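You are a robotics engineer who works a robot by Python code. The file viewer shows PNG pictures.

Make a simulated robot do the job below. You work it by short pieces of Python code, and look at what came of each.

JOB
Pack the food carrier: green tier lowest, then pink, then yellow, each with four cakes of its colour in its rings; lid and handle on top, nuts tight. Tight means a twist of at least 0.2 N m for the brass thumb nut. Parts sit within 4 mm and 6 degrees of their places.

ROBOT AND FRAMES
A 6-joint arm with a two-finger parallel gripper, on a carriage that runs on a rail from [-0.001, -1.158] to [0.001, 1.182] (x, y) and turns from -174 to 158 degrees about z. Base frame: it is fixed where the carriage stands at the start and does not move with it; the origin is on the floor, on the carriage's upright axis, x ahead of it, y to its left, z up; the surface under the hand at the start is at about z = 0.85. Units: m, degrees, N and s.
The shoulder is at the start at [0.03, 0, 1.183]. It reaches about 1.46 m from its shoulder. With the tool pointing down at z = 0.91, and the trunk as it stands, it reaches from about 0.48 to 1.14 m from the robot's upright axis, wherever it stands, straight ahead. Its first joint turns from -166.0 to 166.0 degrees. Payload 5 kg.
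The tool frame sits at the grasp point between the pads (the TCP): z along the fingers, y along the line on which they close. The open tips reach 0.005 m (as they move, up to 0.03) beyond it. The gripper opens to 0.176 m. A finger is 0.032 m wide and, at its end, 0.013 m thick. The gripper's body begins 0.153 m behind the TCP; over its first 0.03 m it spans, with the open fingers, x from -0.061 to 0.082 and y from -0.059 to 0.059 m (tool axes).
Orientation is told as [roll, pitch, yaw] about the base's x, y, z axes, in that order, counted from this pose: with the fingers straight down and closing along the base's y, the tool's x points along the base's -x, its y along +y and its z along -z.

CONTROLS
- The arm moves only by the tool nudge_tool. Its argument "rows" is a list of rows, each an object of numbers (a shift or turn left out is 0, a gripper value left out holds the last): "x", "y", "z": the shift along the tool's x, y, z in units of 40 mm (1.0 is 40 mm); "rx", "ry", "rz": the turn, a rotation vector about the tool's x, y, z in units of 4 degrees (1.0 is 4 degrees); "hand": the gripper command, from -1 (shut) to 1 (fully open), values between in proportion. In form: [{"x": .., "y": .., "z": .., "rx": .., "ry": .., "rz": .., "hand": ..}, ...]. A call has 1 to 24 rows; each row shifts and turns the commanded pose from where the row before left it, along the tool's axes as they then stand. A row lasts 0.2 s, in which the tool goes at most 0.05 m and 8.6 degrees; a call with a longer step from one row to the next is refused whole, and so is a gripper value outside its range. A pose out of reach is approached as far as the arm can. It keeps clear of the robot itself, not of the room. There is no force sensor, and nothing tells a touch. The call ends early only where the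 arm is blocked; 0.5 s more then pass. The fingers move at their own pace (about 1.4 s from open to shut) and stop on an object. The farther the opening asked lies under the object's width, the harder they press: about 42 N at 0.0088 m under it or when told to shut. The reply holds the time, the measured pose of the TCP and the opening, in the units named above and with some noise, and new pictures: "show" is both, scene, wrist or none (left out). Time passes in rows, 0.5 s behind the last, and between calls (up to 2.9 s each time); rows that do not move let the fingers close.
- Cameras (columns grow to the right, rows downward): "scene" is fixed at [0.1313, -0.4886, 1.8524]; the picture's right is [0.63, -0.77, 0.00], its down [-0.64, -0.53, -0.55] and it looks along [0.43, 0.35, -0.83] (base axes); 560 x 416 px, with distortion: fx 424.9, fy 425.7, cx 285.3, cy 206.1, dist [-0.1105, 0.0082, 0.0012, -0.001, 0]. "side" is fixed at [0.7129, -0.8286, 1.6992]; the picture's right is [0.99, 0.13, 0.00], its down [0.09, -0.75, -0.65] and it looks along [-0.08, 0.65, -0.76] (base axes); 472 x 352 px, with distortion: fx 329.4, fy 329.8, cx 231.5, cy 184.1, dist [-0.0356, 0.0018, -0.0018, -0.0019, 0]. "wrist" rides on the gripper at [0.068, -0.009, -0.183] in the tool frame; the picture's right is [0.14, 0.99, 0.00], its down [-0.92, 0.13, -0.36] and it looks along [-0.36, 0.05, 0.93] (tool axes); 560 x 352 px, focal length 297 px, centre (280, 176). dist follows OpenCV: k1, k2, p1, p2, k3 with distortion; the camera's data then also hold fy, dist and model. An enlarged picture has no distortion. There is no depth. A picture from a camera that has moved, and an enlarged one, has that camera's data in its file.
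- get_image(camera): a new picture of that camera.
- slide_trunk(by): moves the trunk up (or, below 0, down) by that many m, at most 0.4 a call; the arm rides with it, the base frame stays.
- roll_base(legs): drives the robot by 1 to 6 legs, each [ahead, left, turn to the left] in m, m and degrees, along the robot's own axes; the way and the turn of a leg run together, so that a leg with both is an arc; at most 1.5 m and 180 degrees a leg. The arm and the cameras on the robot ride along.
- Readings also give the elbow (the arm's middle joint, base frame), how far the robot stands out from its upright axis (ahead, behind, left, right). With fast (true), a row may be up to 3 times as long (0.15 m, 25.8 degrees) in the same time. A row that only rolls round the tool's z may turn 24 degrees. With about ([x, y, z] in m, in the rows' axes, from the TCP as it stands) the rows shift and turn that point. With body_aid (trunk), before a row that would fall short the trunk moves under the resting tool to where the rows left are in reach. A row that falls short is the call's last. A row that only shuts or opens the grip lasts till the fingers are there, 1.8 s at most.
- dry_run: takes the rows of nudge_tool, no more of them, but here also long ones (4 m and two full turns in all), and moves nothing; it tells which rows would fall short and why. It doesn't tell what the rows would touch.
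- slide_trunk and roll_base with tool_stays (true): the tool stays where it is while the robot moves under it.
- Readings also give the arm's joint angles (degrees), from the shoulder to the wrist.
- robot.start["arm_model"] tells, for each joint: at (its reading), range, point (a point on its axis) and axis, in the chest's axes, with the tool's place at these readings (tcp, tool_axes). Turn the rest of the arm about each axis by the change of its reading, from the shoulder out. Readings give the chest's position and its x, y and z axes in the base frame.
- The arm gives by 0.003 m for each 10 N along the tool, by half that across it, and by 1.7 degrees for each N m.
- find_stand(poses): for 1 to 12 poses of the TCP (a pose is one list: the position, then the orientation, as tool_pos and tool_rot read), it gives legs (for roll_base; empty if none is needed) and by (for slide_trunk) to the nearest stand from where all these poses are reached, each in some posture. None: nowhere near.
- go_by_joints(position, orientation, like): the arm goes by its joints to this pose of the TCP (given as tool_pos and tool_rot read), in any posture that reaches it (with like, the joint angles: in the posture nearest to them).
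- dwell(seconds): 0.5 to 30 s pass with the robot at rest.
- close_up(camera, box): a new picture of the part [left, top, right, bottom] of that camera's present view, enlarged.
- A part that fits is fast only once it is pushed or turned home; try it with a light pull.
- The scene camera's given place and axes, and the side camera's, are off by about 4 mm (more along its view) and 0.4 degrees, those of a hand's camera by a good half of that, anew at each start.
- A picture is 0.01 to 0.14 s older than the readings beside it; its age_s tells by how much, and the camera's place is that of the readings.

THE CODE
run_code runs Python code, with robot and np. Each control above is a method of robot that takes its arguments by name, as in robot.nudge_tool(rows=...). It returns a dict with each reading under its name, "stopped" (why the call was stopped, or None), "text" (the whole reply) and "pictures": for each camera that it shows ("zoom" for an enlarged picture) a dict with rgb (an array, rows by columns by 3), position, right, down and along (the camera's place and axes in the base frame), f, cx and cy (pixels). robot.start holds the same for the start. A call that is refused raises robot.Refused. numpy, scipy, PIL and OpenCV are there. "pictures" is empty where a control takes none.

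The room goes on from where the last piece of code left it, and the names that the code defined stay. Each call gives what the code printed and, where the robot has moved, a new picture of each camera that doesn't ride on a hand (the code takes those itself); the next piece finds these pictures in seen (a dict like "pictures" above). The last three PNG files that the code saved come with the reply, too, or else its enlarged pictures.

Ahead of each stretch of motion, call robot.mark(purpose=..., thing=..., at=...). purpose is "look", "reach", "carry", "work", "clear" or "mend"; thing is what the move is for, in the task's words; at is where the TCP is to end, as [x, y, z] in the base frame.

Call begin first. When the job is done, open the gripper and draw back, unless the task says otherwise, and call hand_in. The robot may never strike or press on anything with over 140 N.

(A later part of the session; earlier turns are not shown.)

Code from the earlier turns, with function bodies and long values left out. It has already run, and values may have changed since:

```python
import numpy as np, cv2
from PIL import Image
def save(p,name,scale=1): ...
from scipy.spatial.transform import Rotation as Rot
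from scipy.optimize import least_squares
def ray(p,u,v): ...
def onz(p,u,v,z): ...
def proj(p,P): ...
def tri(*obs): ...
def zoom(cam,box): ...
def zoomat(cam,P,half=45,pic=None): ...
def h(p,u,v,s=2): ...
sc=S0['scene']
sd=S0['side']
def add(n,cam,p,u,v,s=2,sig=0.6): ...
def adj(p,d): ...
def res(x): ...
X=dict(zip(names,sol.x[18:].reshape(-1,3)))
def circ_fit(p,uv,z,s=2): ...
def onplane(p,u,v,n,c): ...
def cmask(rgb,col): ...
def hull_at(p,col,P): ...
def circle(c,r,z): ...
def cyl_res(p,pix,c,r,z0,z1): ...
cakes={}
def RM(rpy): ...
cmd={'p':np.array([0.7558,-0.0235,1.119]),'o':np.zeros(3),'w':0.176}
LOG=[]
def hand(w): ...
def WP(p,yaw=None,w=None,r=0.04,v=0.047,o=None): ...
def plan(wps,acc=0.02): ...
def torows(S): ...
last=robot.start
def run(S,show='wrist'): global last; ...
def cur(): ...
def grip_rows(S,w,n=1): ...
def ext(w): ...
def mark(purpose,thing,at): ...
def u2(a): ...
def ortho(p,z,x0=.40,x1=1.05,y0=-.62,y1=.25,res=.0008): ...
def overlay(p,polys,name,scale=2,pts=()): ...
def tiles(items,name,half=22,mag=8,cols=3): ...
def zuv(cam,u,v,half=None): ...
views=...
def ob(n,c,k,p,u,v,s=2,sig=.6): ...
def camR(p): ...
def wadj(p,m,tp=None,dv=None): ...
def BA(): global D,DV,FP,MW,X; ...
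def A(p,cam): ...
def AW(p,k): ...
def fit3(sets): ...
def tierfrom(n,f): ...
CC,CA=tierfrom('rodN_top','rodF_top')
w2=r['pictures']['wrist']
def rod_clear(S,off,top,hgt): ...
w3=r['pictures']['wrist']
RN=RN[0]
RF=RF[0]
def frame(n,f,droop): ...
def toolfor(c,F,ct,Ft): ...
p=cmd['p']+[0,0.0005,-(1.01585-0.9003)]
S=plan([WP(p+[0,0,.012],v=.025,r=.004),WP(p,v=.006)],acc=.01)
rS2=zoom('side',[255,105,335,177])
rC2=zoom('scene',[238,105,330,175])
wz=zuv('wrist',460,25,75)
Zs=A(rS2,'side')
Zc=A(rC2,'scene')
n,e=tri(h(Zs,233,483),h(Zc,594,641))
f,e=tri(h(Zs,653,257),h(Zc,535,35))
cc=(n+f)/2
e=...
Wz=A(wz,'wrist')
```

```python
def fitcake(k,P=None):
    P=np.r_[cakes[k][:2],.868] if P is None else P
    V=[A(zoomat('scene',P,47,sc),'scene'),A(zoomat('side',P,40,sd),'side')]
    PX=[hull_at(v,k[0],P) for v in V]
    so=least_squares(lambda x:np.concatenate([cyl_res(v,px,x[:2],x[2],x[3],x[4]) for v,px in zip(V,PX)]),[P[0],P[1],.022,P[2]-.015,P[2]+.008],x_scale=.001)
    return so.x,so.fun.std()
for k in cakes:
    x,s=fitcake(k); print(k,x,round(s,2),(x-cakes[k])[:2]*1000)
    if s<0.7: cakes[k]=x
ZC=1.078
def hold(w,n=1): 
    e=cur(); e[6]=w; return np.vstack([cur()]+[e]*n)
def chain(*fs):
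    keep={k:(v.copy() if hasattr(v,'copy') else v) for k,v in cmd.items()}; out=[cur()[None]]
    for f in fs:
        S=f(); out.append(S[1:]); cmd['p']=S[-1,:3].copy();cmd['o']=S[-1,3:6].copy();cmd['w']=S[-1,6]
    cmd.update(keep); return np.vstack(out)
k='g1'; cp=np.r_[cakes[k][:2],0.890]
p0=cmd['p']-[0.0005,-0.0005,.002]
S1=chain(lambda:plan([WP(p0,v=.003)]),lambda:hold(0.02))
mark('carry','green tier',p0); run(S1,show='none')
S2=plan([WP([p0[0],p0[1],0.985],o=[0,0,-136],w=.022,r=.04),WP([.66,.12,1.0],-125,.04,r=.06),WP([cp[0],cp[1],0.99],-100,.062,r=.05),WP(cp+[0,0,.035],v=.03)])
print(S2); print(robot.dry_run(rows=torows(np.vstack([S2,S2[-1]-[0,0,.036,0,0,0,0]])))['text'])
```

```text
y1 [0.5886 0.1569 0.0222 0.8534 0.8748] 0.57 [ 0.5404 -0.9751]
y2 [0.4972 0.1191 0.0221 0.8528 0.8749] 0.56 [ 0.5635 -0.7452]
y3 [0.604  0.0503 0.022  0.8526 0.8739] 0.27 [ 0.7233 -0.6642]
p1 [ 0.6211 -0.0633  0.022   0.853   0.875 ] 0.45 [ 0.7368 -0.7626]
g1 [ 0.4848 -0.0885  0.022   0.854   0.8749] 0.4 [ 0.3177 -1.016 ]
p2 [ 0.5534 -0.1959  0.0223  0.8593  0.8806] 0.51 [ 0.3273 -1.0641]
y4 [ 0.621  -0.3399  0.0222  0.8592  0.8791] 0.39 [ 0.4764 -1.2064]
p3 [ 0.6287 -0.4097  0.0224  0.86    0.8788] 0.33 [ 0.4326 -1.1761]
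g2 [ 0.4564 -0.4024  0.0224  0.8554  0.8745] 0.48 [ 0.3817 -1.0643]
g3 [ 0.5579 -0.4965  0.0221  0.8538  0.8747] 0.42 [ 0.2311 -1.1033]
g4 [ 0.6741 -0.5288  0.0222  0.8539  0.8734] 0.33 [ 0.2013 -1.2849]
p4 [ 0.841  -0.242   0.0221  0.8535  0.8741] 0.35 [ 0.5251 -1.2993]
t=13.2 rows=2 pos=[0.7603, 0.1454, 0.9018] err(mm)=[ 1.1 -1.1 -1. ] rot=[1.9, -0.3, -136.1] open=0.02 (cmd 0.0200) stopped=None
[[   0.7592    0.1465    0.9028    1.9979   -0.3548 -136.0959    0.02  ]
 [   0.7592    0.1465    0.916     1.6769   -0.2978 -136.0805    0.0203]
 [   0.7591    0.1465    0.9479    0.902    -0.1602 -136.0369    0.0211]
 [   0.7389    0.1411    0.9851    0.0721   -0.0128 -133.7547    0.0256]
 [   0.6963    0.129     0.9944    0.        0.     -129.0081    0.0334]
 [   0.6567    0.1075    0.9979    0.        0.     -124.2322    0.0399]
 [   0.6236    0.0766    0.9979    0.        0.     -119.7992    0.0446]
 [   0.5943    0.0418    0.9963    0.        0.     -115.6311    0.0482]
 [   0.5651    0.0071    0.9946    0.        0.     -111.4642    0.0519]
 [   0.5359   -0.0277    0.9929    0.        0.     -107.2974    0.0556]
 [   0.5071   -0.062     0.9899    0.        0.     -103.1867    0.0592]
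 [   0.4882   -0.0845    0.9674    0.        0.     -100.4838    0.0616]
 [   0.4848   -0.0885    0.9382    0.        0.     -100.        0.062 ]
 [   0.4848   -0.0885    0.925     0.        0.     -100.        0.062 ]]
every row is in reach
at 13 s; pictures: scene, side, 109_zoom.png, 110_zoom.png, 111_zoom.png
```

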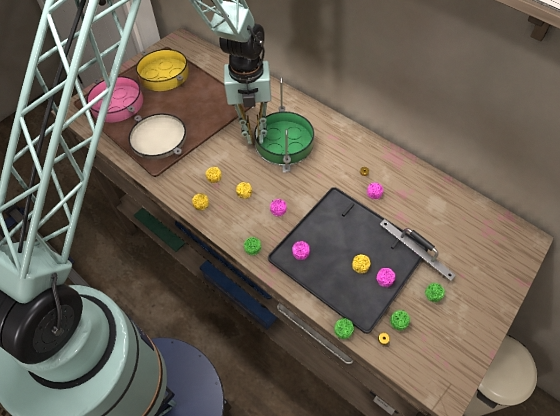

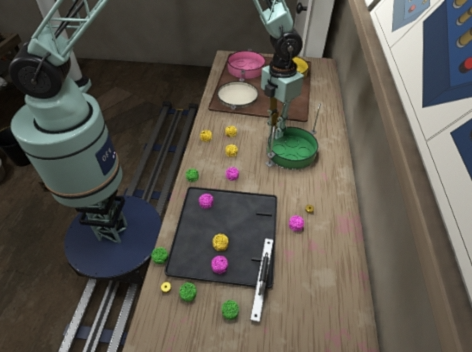

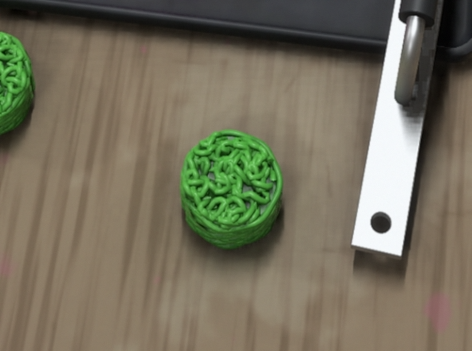

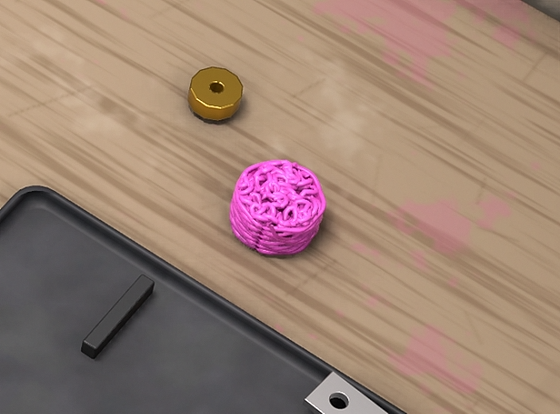

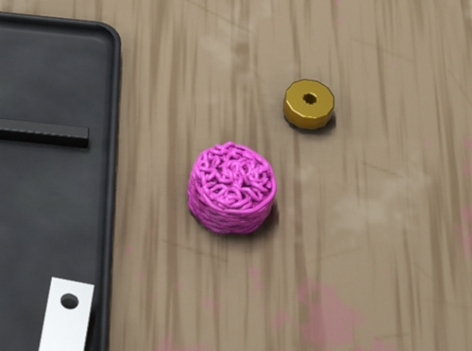

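```python
mark('reach','green cake',cp)
r=run(S2); w4=r['pictures']['wrist']
W=A(w4,'wrist'); c=cakes['g1']
overlay(W,[circle(c,.022,.875),circle(c,.022,.854)],'a.png')
rS2=zoom('side',[255,105,335,177]); rC2=zoom('scene',[238,105,330,175]); save(rS2,'b.png',2); save(rC2,'c.png',2)
```

```text
t=16.5 rows=13 pos=[0.4831, -0.0894, 0.9244] err(mm)=[-1.7 -0.9 -0.6] rot=[-0.3, -0.1, -100.1] open=0.061 (cmd 0.0620) stopped=None
at 17 s; pictures: scene, side, a.png, b.png, c.png
```

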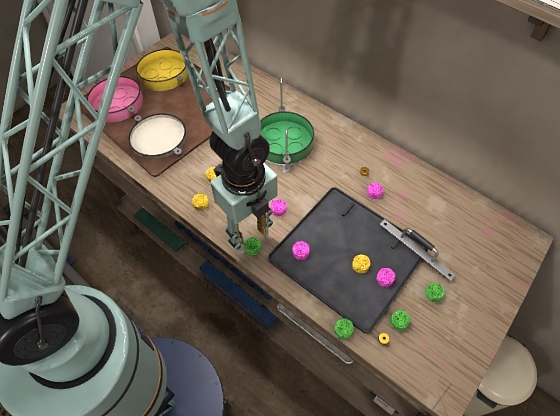

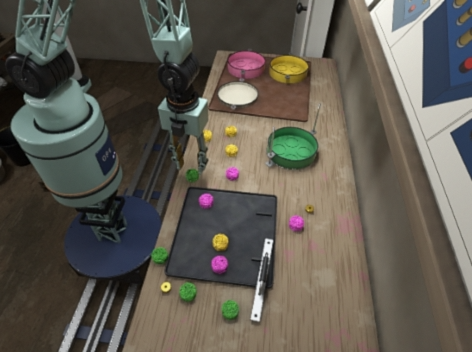

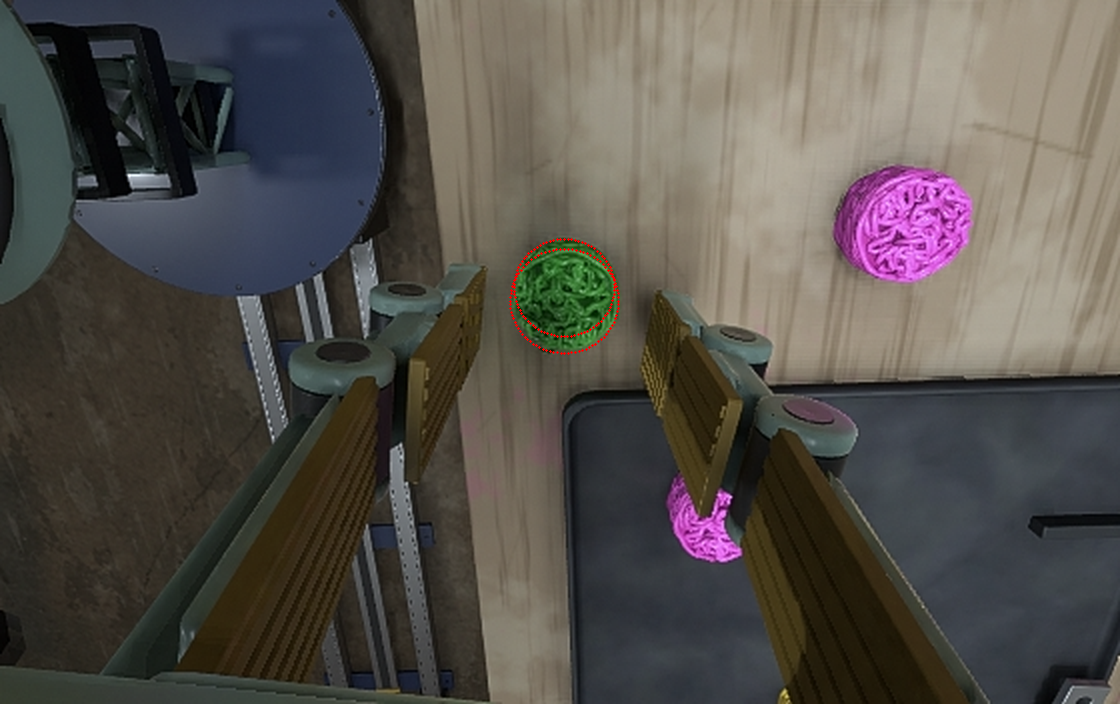

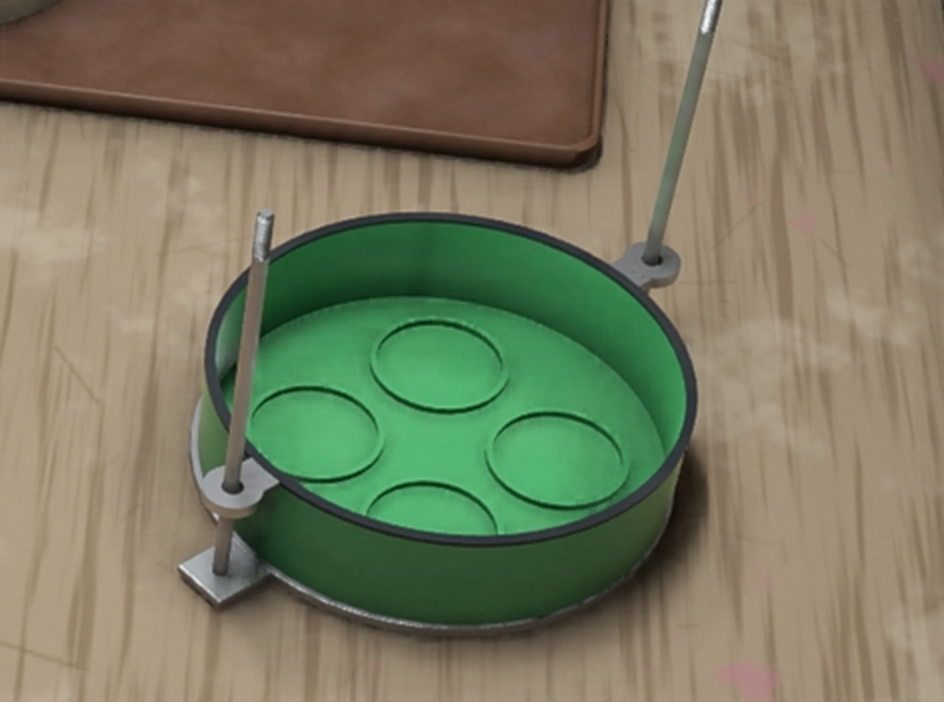

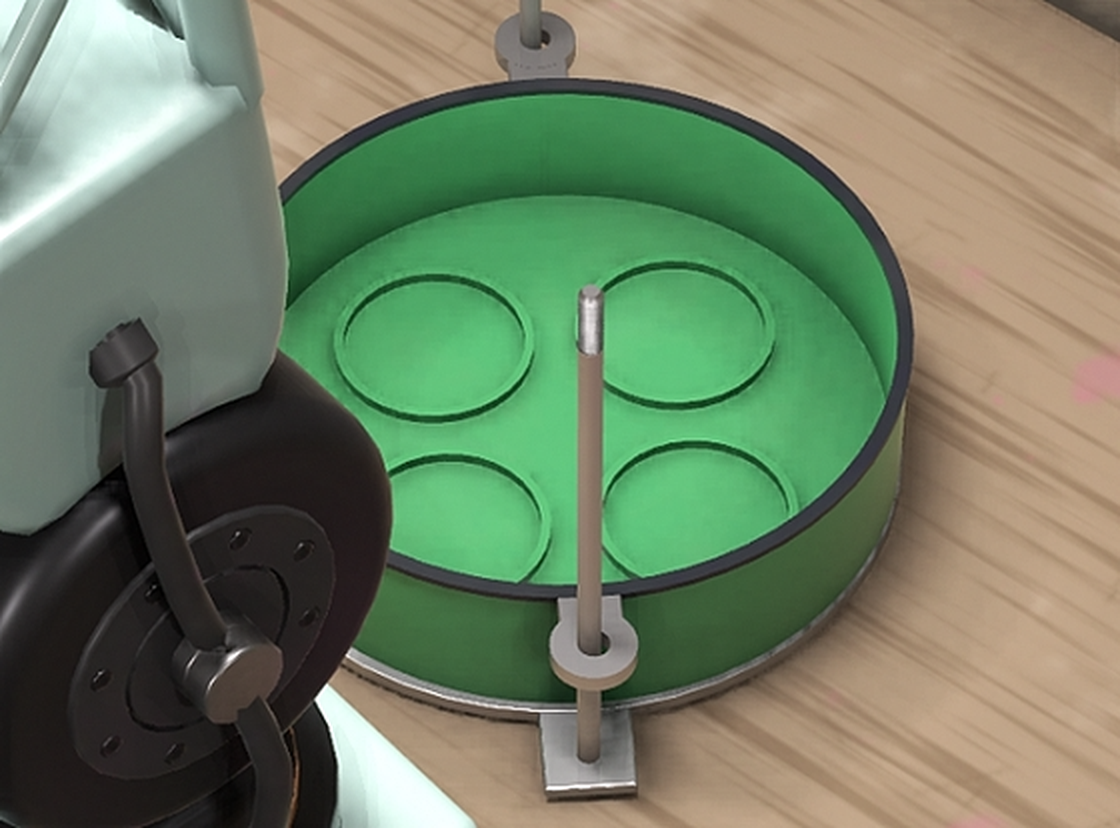

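```python
Zs=A(rS2,'side');Zc=A(rC2,'scene')
n,e=tri(h(Zs,232.5,486),h(Zc,594,645)); print(n,e)
f,e=tri(h(Zs,652,260),h(Zc,535,39)); print(f,e)
print(tri(h(Zs,439.5,365),h(Zc,434,346)),tri(h(Zs,557,459),h(Zc,677,333)))
TC=(n+f)/2; TA=np.degrees(np.arctan2(*(f-n)[1::-1])); RR=0.046
rings=[TC+RR*u2(TA+45+90*i) for i in range(4)]; print(TC,TA,rings)
tiles([(f'r{i}',Z,np.r_[rings[i][:2],.862],circle(rings[i],.027,.862),circle(rings[i],.0246,.862)) for Z in (Zs,Zc) for i in range(4)],'b.png',half=60,mag=3,cols=4)
p=cp+[.0012,.0006,0]
S=grip_rows(plan([WP(p,v=.015)]),0.040,1)
r=run(S); w5=r['pictures']['wrist']; wz=zuv('wrist',283,165,70); save(wz,'a.png',2)
```

```text
[0.7462 0.0082 0.9016] [0.3, 0.3]
[0.9004 0.1544 0.9013] [0.3, 0.3]
(array([0.8249, 0.1275, 0.8623]), [0.0, 0.0]) (array([0.8693, 0.0793, 0.8632]), [0.1, 0.1])
[0.8233 0.0813 0.9015] 43.463147276951524 [array([0.8246, 0.1273, 0.9015]), array([0.7774, 0.0825, 0.9015]), array([0.8221, 0.0353, 0.9015]), array([0.8693, 0.0801, 0.9015])]
t=18.2 rows=4 pos=[0.4845, -0.0889, 0.889] err(mm)=[-1.5 -1.  -1. ] rot=[-0.3, -0.1, -100.0] open=0.0433 (cmd 0.0400) stopped=None
at 18 s; pictures: scene, side, b.png, a.png
```

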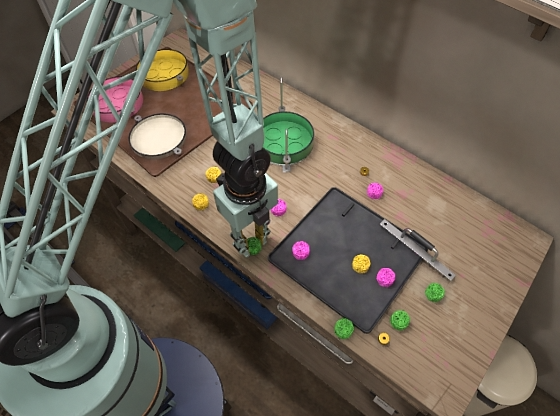

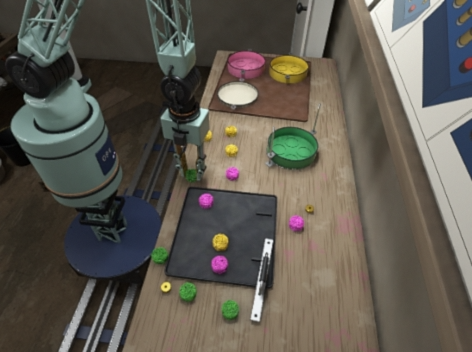

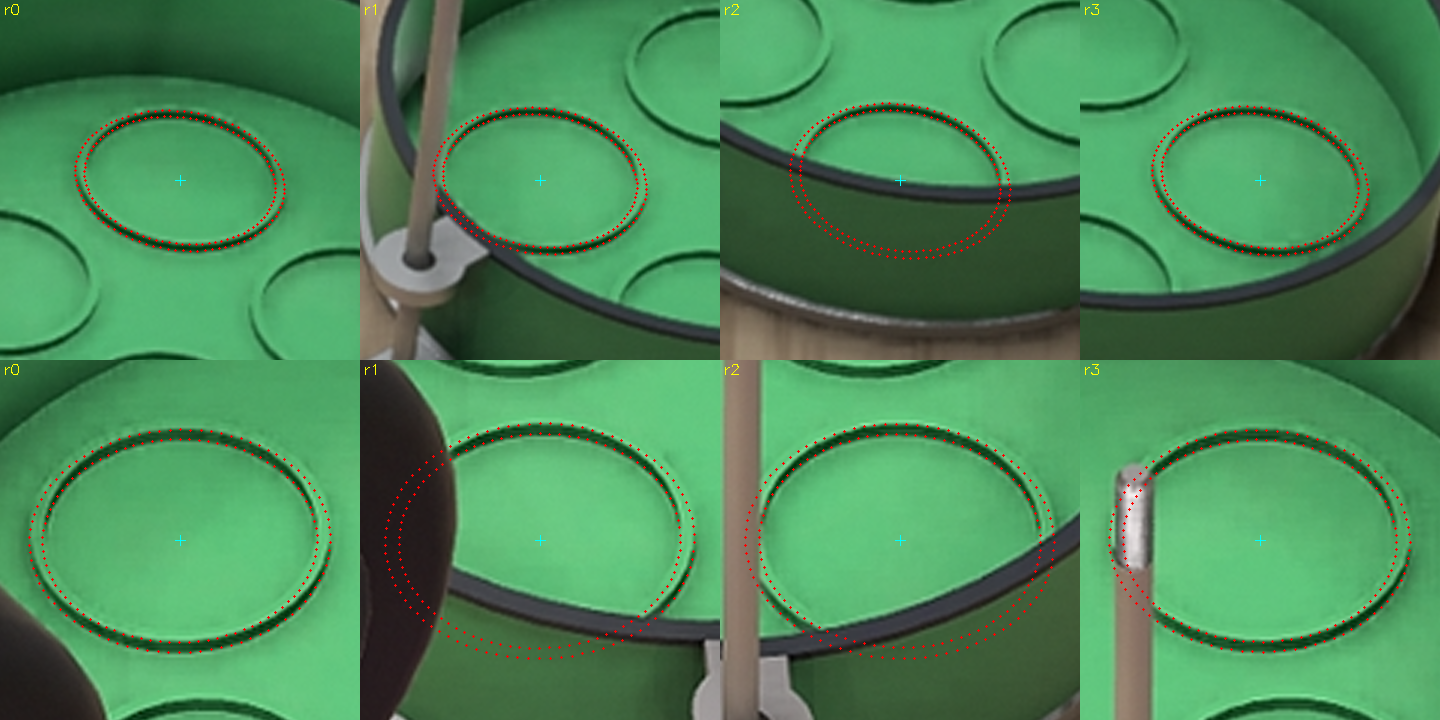

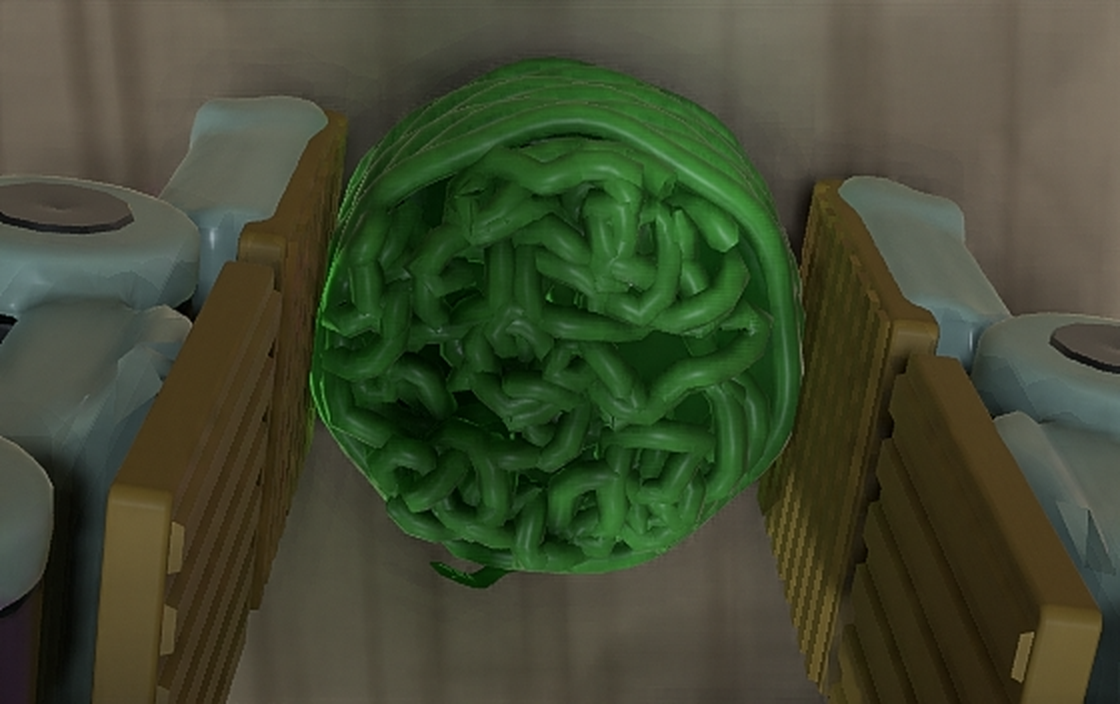

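```python
CT=[]
def notecam(r):
    w=r['pictures']['wrist']; R=RM(r['tool_rot']); CT.append((R.T@(w['position']-np.array(r['tool_pos'])),R.T@camR(w)))
for (p_,o_,w_) in [views[0],views[1],(LOG[1][2],LOG[1][3],w2),(LOG[2][2],LOG[2][3],w3),(LOG[-2][2],LOG[-2][3],w4),(LOG[-1][2],LOG[-1][3],w5)]:
    notecam({'pictures':{'wrist':w_},'tool_rot':o_,'tool_pos':p_})
print(np.array([c[0] for c in CT]))
def intool(p):
    q=dict(p); q['position']=np.mean([c[0] for c in CT],0); C=Rot.from_matrix([c[1] for c in CT]).mean().as_matrix(); q['right'],q['down'],q['along']=C.T
    return wadj(q,MW)
def cake_in_hand(col,zb=.0357):
    z=intool(zuv('wrist',283,165,70)); px=hull_at(z,col,[0,0,zb-.01])
    so=least_squares(lambda x:cyl_res(z,px,x[:2],x[2],zb,zb-.021),[0,0,.022],x_scale=.001,loss='soft_l1',f_scale=.5)
    return so.x,z
ih,z=cake_in_hand('g'); print(ih)
overlay(z,[circle(ih,.022,.0357),circle(ih,.022,.0147)],'a.png',pts=[[.016,.0217,.03],[.016,-.0217,.03]])
def path_clear(S,cake=False):
    # least clearance of fingers (box) and cake from the rods
    m=1
    for a,b in zip(S[:-1],S[1:]):
        for t in np.linspace(0,1,6):
            s=a+(b-a)*t; R=RM(s[3:6])
            for k in('rodN_top','rodF_top'):
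                q=R.T@(X[k]-s[:3]); hy=max(s[6]/2+.03,.055 if q[2]<-.1 else 0)
                dr=np.hypot(max(abs(q[0])-(.022 if cake else .018),0),max(abs(q[1])-hy,0))-.003; dz=q[2]-(.037 if cake else .03)
                m=min(m,max(dr,dz))
    return m
def carry_path(tp,yaw,zc=ZC,hover=.012):
    g0=cmd['p'].copy(); y0=cmd['o'][2]; d=tp-g0; L=np.linalg.norm(d[:2])
    a=g0+d*min(.45,.17/L); 
    return plan([WP([g0[0],g0[1],g0[2]+.07],r=.04),WP([a[0],a[1],zc],y0+(yaw-y0)*.5,r=.08),WP([tp[0],tp[1],zc],yaw,r=.05),WP([tp[0],tp[1],tp[2]+.06],r=.01),WP(tp+[0,0,hover],v=.028)])
FLOOR=.8605; ERR=np.array([.0015,-.0006,.0003])
def ringpose(i,yaw,ih,zb): return np.r_[rings[i][:2],FLOOR+.0006+zb]-RM([0,0,yaw])@np.r_[ih[:2],0]-ERR
yaw=TA-135; tp=ringpose(0,yaw,ih,.0357)
S=carry_path(tp,yaw); print(len(S),path_clear(S,True),tp)
```

```text
[[ 0.0666 -0.0104 -0.1839]
 [ 0.0676 -0.0104 -0.1854]
 [ 0.0688 -0.0086 -0.183 ]
 [ 0.0677 -0.0085 -0.1828]
 [ 0.0692 -0.0089 -0.1832]
 [ 0.0687 -0.0098 -0.1839]]
[-0.0001  0.0007  0.0221]
17 0.015442263102704835 [0.8224 0.128  0.8965]
at 18 s; pictures: a.png
```

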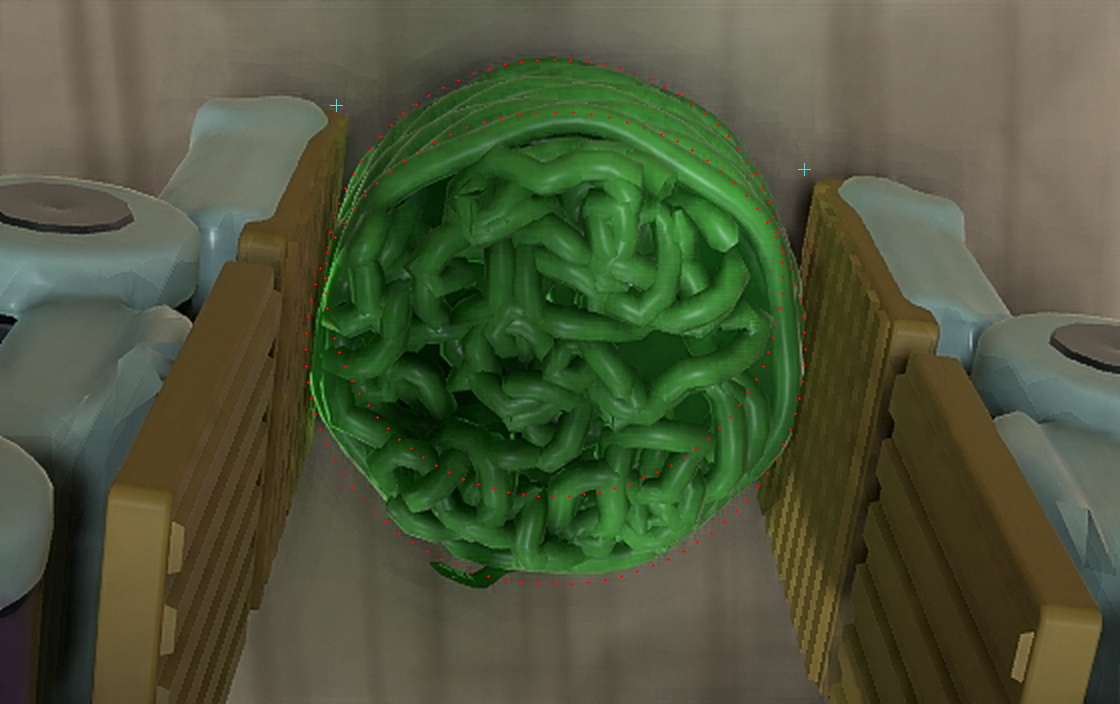

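```python
tp=ringpose(0,yaw,[ih[0],0],.0357); S=carry_path(tp,yaw)
mark('carry','green cake',tp)
r=run(S); notecam(r); w6=r['pictures']['wrist']
wz=zuv('wrist',283,165,150); W=A(wz,'wrist'); RZ=FLOOR+.0025
overlay(W,[circle(q,.027,RZ) for q in rings]+[circle(q,.0246,RZ) for q in rings],'a.png')
rS2=zoom('side',[255,105,335,177]); rC2=zoom('scene',[238,105,330,175]); save(rS2,'b.png',2); save(rC2,'c.png',2)
```

```text
t=22.1 rows=17 pos=[0.8238, 0.1302, 0.9069] err(mm)=[ 0.7  2.2 -1.6] rot=[-0.1, 0.0, -91.5] open=0.0433 (cmd 0.0400) stopped=None
at 22 s; pictures: scene, side, a.png, b.png, c.png
```

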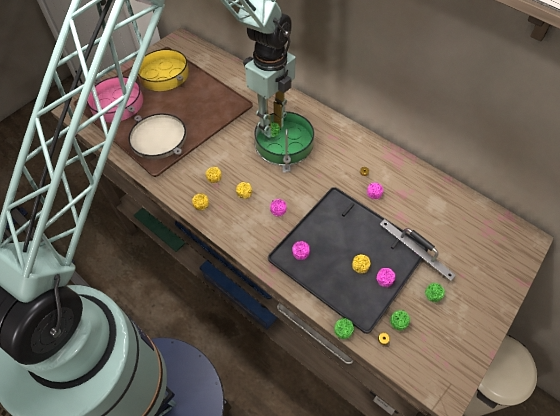

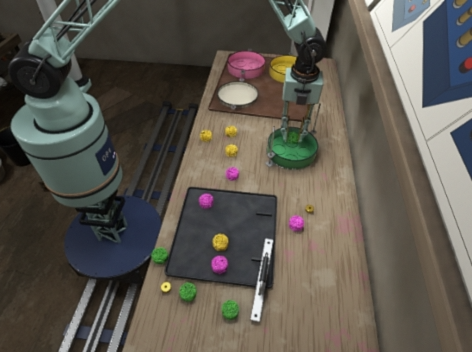

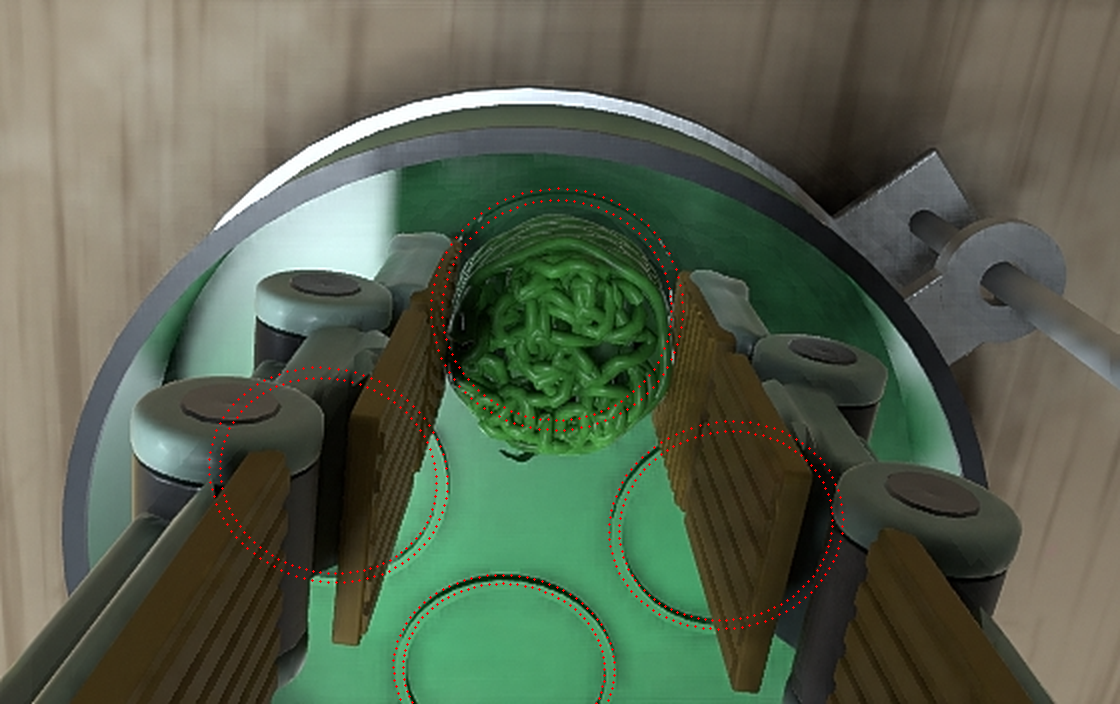

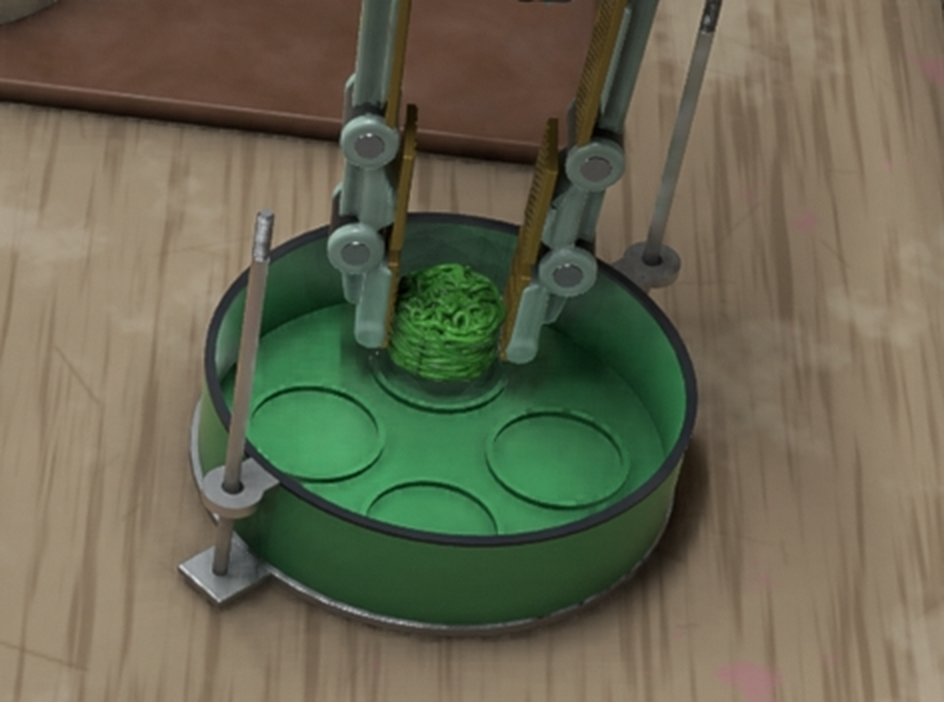

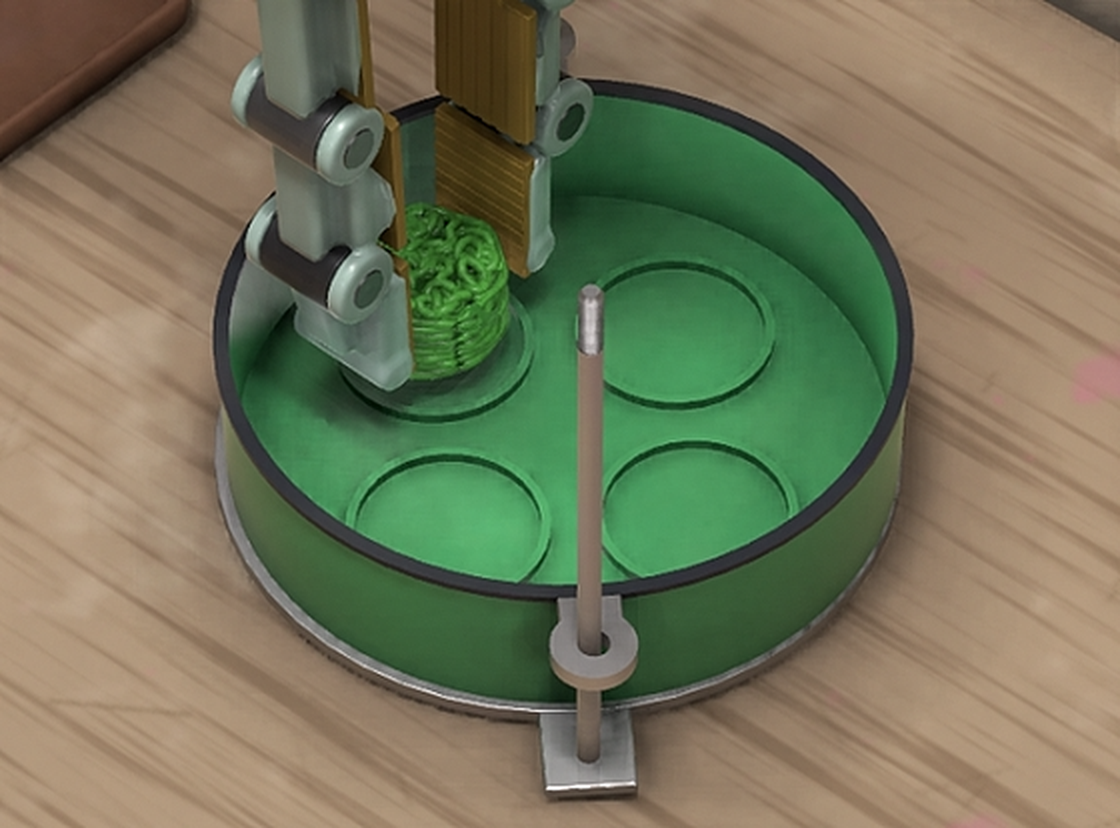

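```python
from scipy.ndimage import map_coordinates, gaussian_filter
from scipy.optimize import minimize
def tcp_from_cam(w):
    C=Rot.from_matrix([c[1] for c in CT]).mean().as_matrix(); R=camR(w)@C.T
    return np.array(w['position'])-R@np.mean([c[0] for c in CT],0)
def cam_at(p,tp,o):
    q=intool(p); R=RM(o); q['position']=tp+R@q['position']
    for k in('right','down','along'): q[k]=R@q[k]
    return q
th2=np.linspace(0,2*np.pi,360,endpoint=False)
def circ2(c,r,z): return np.stack([c[0]+r*np.cos(th2),c[1]+r*np.sin(th2),np.full_like(th2,z)],1)
def edge_fit(p,tp0,o,curves,rng=.003):
    im=np.log(np.array(p['rgb']).astype(float)+20)
    def make(sig):
        gx=[gaussian_filter(im[...,c],sig,order=(0,1)) for c in range(3)]; gy=[gaussian_filter(im[...,c],sig,order=(1,0)) for c in range(3)]
        q0=cam_at(p,tp0,o); N=[]
        for P in curves:
            uv=proj(q0,P); t=np.gradient(uv,axis=0); t/=np.linalg.norm(t,axis=1)[:,None]; N.append(t[:,::-1]*[1,-1])
        N=np.vstack(N); PP=np.vstack(curves)
        def sc(d):
            uv=proj(q0,PP-d*.001)-.5; co=[uv[:,1],uv[:,0]]
            g=np.sqrt(sum((map_coordinates(gx[c],co,order=1)*N[:,0]+map_coordinates(gy[c],co,order=1)*N[:,1])**2 for c in range(3)))
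            return -np.tanh(g*sig/.25).sum()
        return sc
    sc=make(1.0); g=np.arange(-rng*1000,rng*1000+.01,.75)
    d=min((np.array([x,y,z]) for x in g for y in g for z in(-2,-1,0,1,2)),key=sc)
    so=minimize(make(.7),d,method='Nelder-Mead',options=dict(xatol=.02,initial_simplex=d+np.vstack([np.zeros(3),.4*np.eye(3)])))
    return tp0+so.x*.001
def tiercurves(): 
    zt=FLOOR+.041+.0004
    return [circ2(TC,.0864,zt),circ2(TC,.0907,zt)]+[circ2(q,rr,FLOOR+.0025) for q in rings for rr in(.0246,.0271)]
wz=zuv('wrist',283,200,200)
est=(np.array(last['tool_pos'])+tcp_from_cam(w6))/2
e2=edge_fit(wz,est,cmd['o'],tiercurves())
Zs=A(rS2,'side');Zc=A(rC2,'scene')
a=tri(h(Zs,354,248),h(Zc,368,287))[0]; b=tri(h(Zs,567,273),h(Zc,570,120))[0]
print('reading',last['tool_pos'],'cam',tcp_from_cam(w6),'edge',e2,'caps',(a+b)/2-RM(cmd['o'])@[-.0161,0,-.018],'cmd',cmd['p'],'ring',rings[0])
overlay(cam_at(wz,e2,cmd['o']),tiercurves(),'a.png')
```

```text
reading [0.8238, 0.1302, 0.9069] cam [0.8238 0.129  0.9078] edge [0.8235 0.1295 0.9099] caps [0.8237 0.1282 0.9095] cmd [0.8231 0.128  0.9085] ring [0.8246 0.1273 0.9015]
at 22 s; pictures: a.png
```

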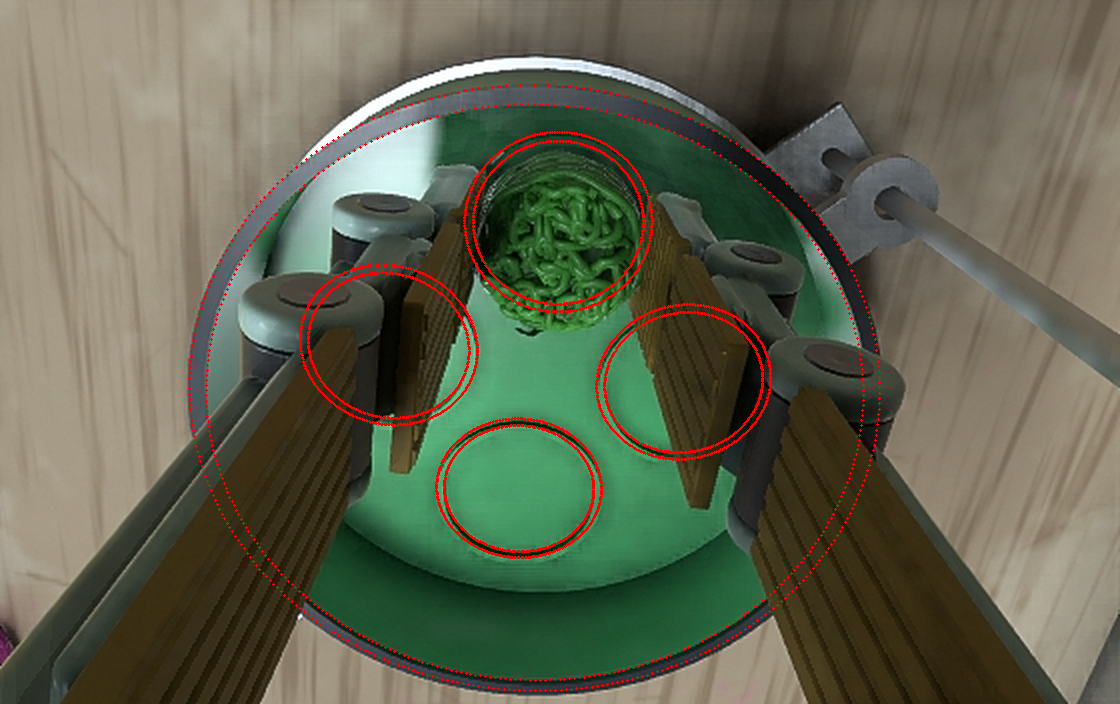

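```python
def set_cake(i,est,ih,zb,thing):
    want=np.r_[rings[i][:2],FLOOR+.0004+zb]-RM(cmd['o'])@np.r_[ih[0],0,0]
    p=cmd['p']+want-est; print('corr mm',np.round((want-est)*1000,1))
    mark('carry',thing,p)
    run(plan([WP(p+[0,0,.005],v=.008,r=.002),WP(p,v=.005)]),show='none')
    mark('clear',thing,p); run(hold(.055),show='none')
def fetch_path(k,yaw,w=.060,zc=1.068,mid=None):
    cp=np.r_[cakes[k][:2],(.8585 if cakes[k][3]>.857 else .8533)+.0365]; g0=cmd['p'].copy(); y0=cmd['o'][2]; d=cp-g0; L=np.linalg.norm(d[:2])
    b=g0+d*min(.55,.2/L)
    S=plan([WP([g0[0],g0[1],zc],r=.04),WP([b[0],b[1],zc],y0+(yaw-y0)*min(.55,.2/L),w,r=.08),WP(cp+[0,0,.085],yaw,r=.04),WP(cp+[0,0,.03],v=.035,r=.005),WP(cp,v=.018)])
    return S,cp
COL={'g':'green cake','p':'pink cake','y':'yellow cake'}
def fetch(k,yaw,w=.060,**kw):
    global ih,ZB
    S,cp=fetch_path(k,yaw,w,**kw); c=path_clear(S); print('clear',round(c,4)); assert c>.009
    mark('reach',COL[k[0]],cp)
    r=run(grip_rows(S,.040,1)); notecam(r)
    est=(np.array(r['tool_pos'])+tcp_from_cam(r['pictures']['wrist'])+cmd['p'])/3
    ZB=est[2]-(cp[2]-.0365); ih,z=cake_in_hand(k[0],ZB); print('in hand',ih,ZB)
    overlay(z,[circle(ih,.022,ZB),circle(ih,.022,ZB-.021)],'a.png',1)
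def view_carrier(z=0):
    u,v=proj(A(sd,'side'),np.r_[CC[:2],FLOOR+.03])[0]; a=zuv('side',u,v,42)
    u,v=proj(A(sc,'scene'),np.r_[CC[:2],FLOOR+.03])[0]; b=zuv('scene',u,v,48)
    ia=Image.fromarray(np.array(a['rgb']).astype(np.uint8)).resize((745,554),Image.LANCZOS); ib=Image.fromarray(np.array(b['rgb']).astype(np.uint8)).resize((745,551),Image.LANCZOS)
    im=Image.new('RGB',(1490,554)); im.paste(ia,(0,0)); im.paste(ib,(745,0)); im.save('b.png'); return A(a,'side'),A(b,'scene')
S,_=fetch_path('g3',-85,.057); print(path_clear(S),len(S))
set_cake(0,np.array([.8237,.1292,.9085]),ih,.0357,'green cake')
fetch('g3',-85,.057); va,vb=view_carrier()
```

```text
0.011763989276486954 24
corr mm [  0.9  -1.8 -11.9]
t=22.8 rows=2 pos=[0.8249, 0.1264, 0.8981] err(mm)=[0.9 0.2 1.5] rot=[0.0, 0.0, -91.5] open=0.0433 (cmd 0.0400) stopped=None
t=23.6 rows=1 pos=[0.8263, 0.1269, 0.8964] err(mm)=[ 2.3  0.7 -0.2] rot=[0.0, 0.0, -91.5] open=0.0544 (cmd 0.0550) stopped=None
clear 0.0119
t=29.1 rows=24 pos=[0.5577, -0.4948, 0.89] err(mm)=[-0.2  1.7  0.2] rot=[-0.1, 0.2, -85.0] open=0.044 (cmd 0.0400) stopped=None
in hand [-0.0025  0.0013  0.0221] 0.03669980168308484
at 29 s; pictures: scene, side, a.png, b.png
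```

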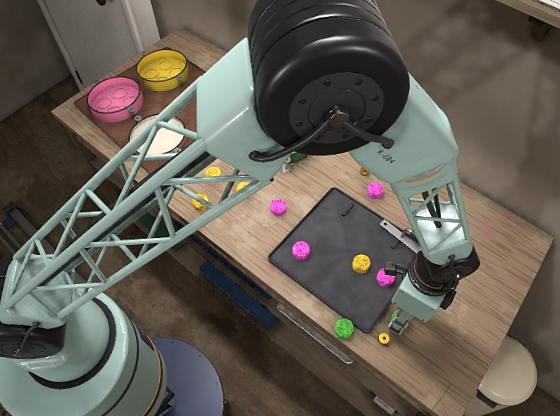

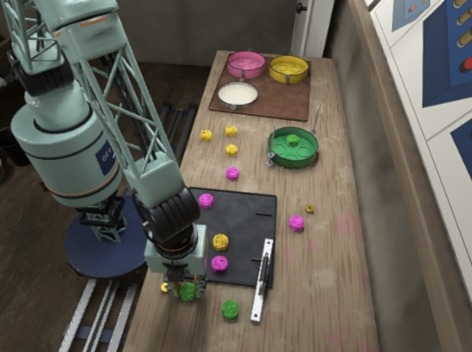

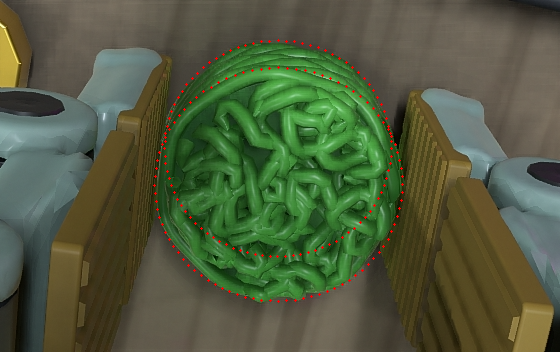

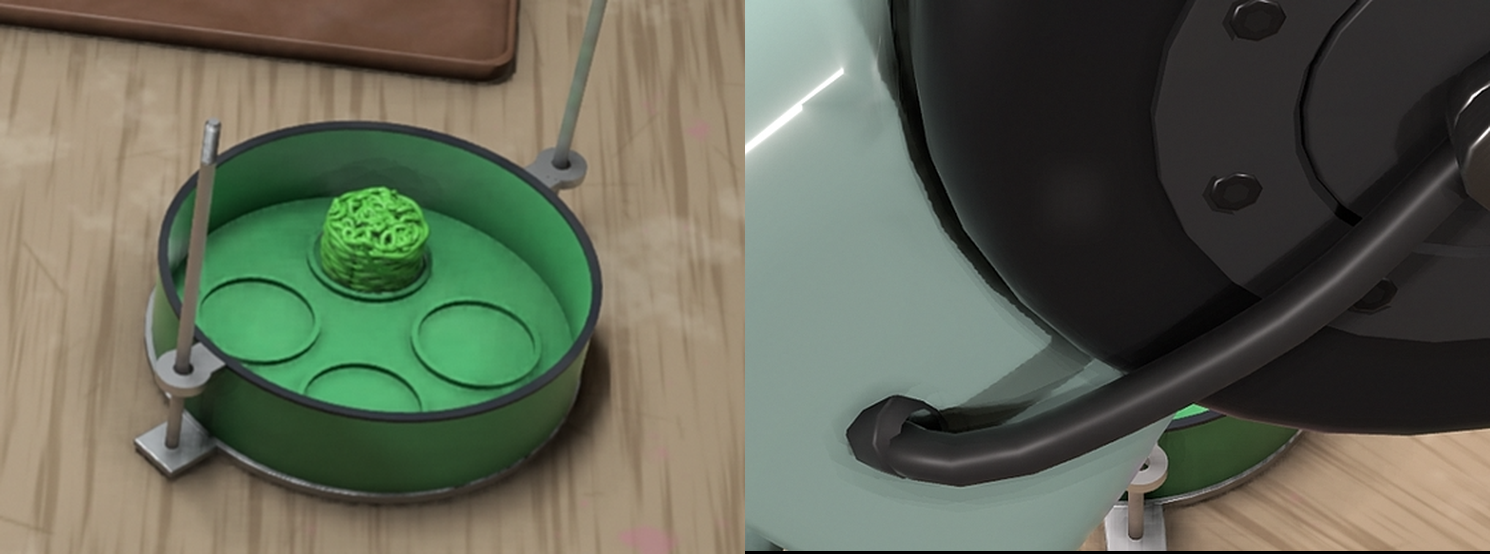

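```python
ERR=np.array([.0011,.0008,.0002])
def carry(i,yaw,thing,zc=ZC):
    global est
    tp=ringpose(i,yaw,[ih[0],0],ZB); S=carry_path(tp,yaw,zc); c=path_clear(S,True); print('clear',round(c,4),len(S)-1); assert c>.009
    mark('carry',thing,tp); r=run(S); notecam(r)
    wz=zuv('wrist',283,200,200); e0=(np.array(r['tool_pos'])+tcp_from_cam(r['pictures']['wrist']))/2
    e2=edge_fit(wz,e0,cmd['o'],tiercurves())
    print('readings',np.round((e0-cmd['p'])*1000,1),'edge',np.round((e2-cmd['p'])*1000,1))
    est=np.r_[(e0[:2]+e2[:2])/2,(e0[2]+e2[2]+cmd['p'][2])/3]
    overlay(cam_at(wz,e2,cmd['o']),[c[::3] for c in tiercurves()],'a.png',2)
    print('in hand now',cake_in_hand(thing[0],ZB)[0] if 0 else ih)
carry(2,TA-135,'green cake'); va,vb=view_carrier()
```

```text
clear 0.0102 21
t=33.7 rows=21 pos=[0.8225, 0.039, 0.9107] err(mm)=[1.4 2.  1.1] rot=[-0.2, 0.0, -91.6] open=0.044 (cmd 0.0400) stopped=None
readings [1.5 1.5 0.7] edge [0.7 1.9 0. ]
in hand now [-0.0025  0.0013  0.0221]
at 34 s; pictures: scene, side, a.png, b.png
```

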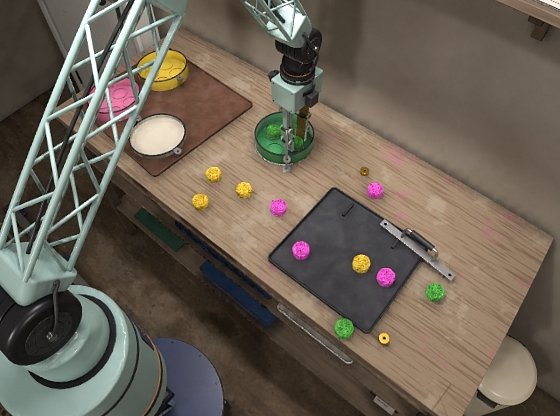

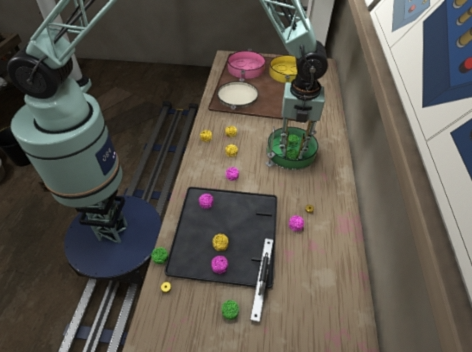

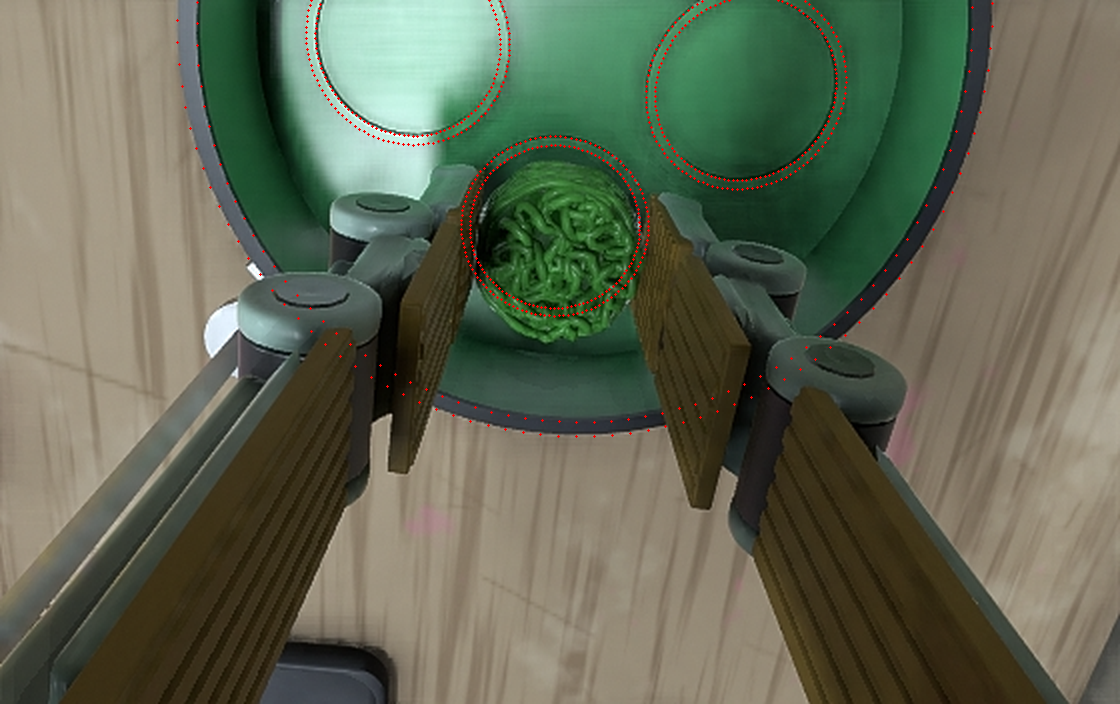

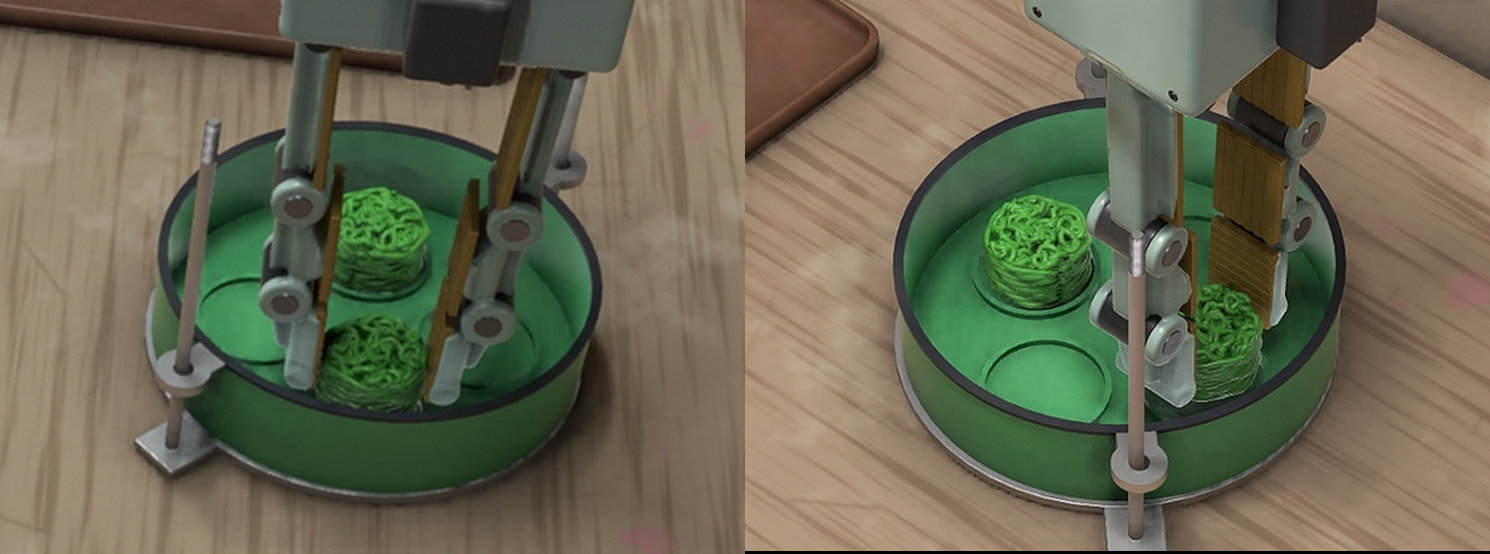

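```python
def fetch_path(k,yaw,w=.060,zc=1.068,r0=.04):
    cp=np.r_[cakes[k][:2],(.8585 if cakes[k][3]>.857 else .8533)+.0365]; g0=cmd['p'].copy(); y0=cmd['o'][2]; d=cp-g0; L=np.linalg.norm(d[:2])
    fr=min(.55,.16/L); b=g0+d*fr
    S=plan([WP([g0[0],g0[1],zc],r=r0,v=.049),WP([b[0],b[1],zc],y0+(yaw-y0)*fr,w,r=.08,v=.049),WP(cp+[0,0,.08],yaw,r=.04,v=.049),WP(cp+[0,0,.02],v=.04,r=.005),WP(cp,v=.02)],acc=.025)
    return S,cp
S,_=fetch_path('g4',-30); print(path_clear(S),len(S))
set_cake(2,est,ih,ZB,'green cake')
fetch('g4',-30); va,vb=view_carrier()
```

```text
0.010190748257103466 20
corr mm [  0.   -0.9 -12.2]
t=34.3 rows=2 pos=[0.8227, 0.0362, 0.8985] err(mm)=[1.6 0.1 1.1] rot=[-0.1, 0.0, -91.6] open=0.044 (cmd 0.0400) stopped=None
t=34.9 rows=1 pos=[0.8223, 0.0361, 0.8971] err(mm)=[ 1.2 -0.  -0.3] rot=[-0.1, 0.0, -91.6] open=0.0547 (cmd 0.0550) stopped=None
clear 0.0068
Traceback (most recent call last):
  File "code35", line 9, in <module>
    fetch('g4',-30); va,vb=view_carrier()
    ~~~~~^^^^^^^^^^
  File "code33", line 16, in fetch
    S,cp=fetch_path(k,yaw,w,**kw); c=path_clear(S); print('clear',round(c,4)); assert c>.009
                                                                                      ^^^^^^
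AssertionError
at 35 s; pictures: scene, side
```

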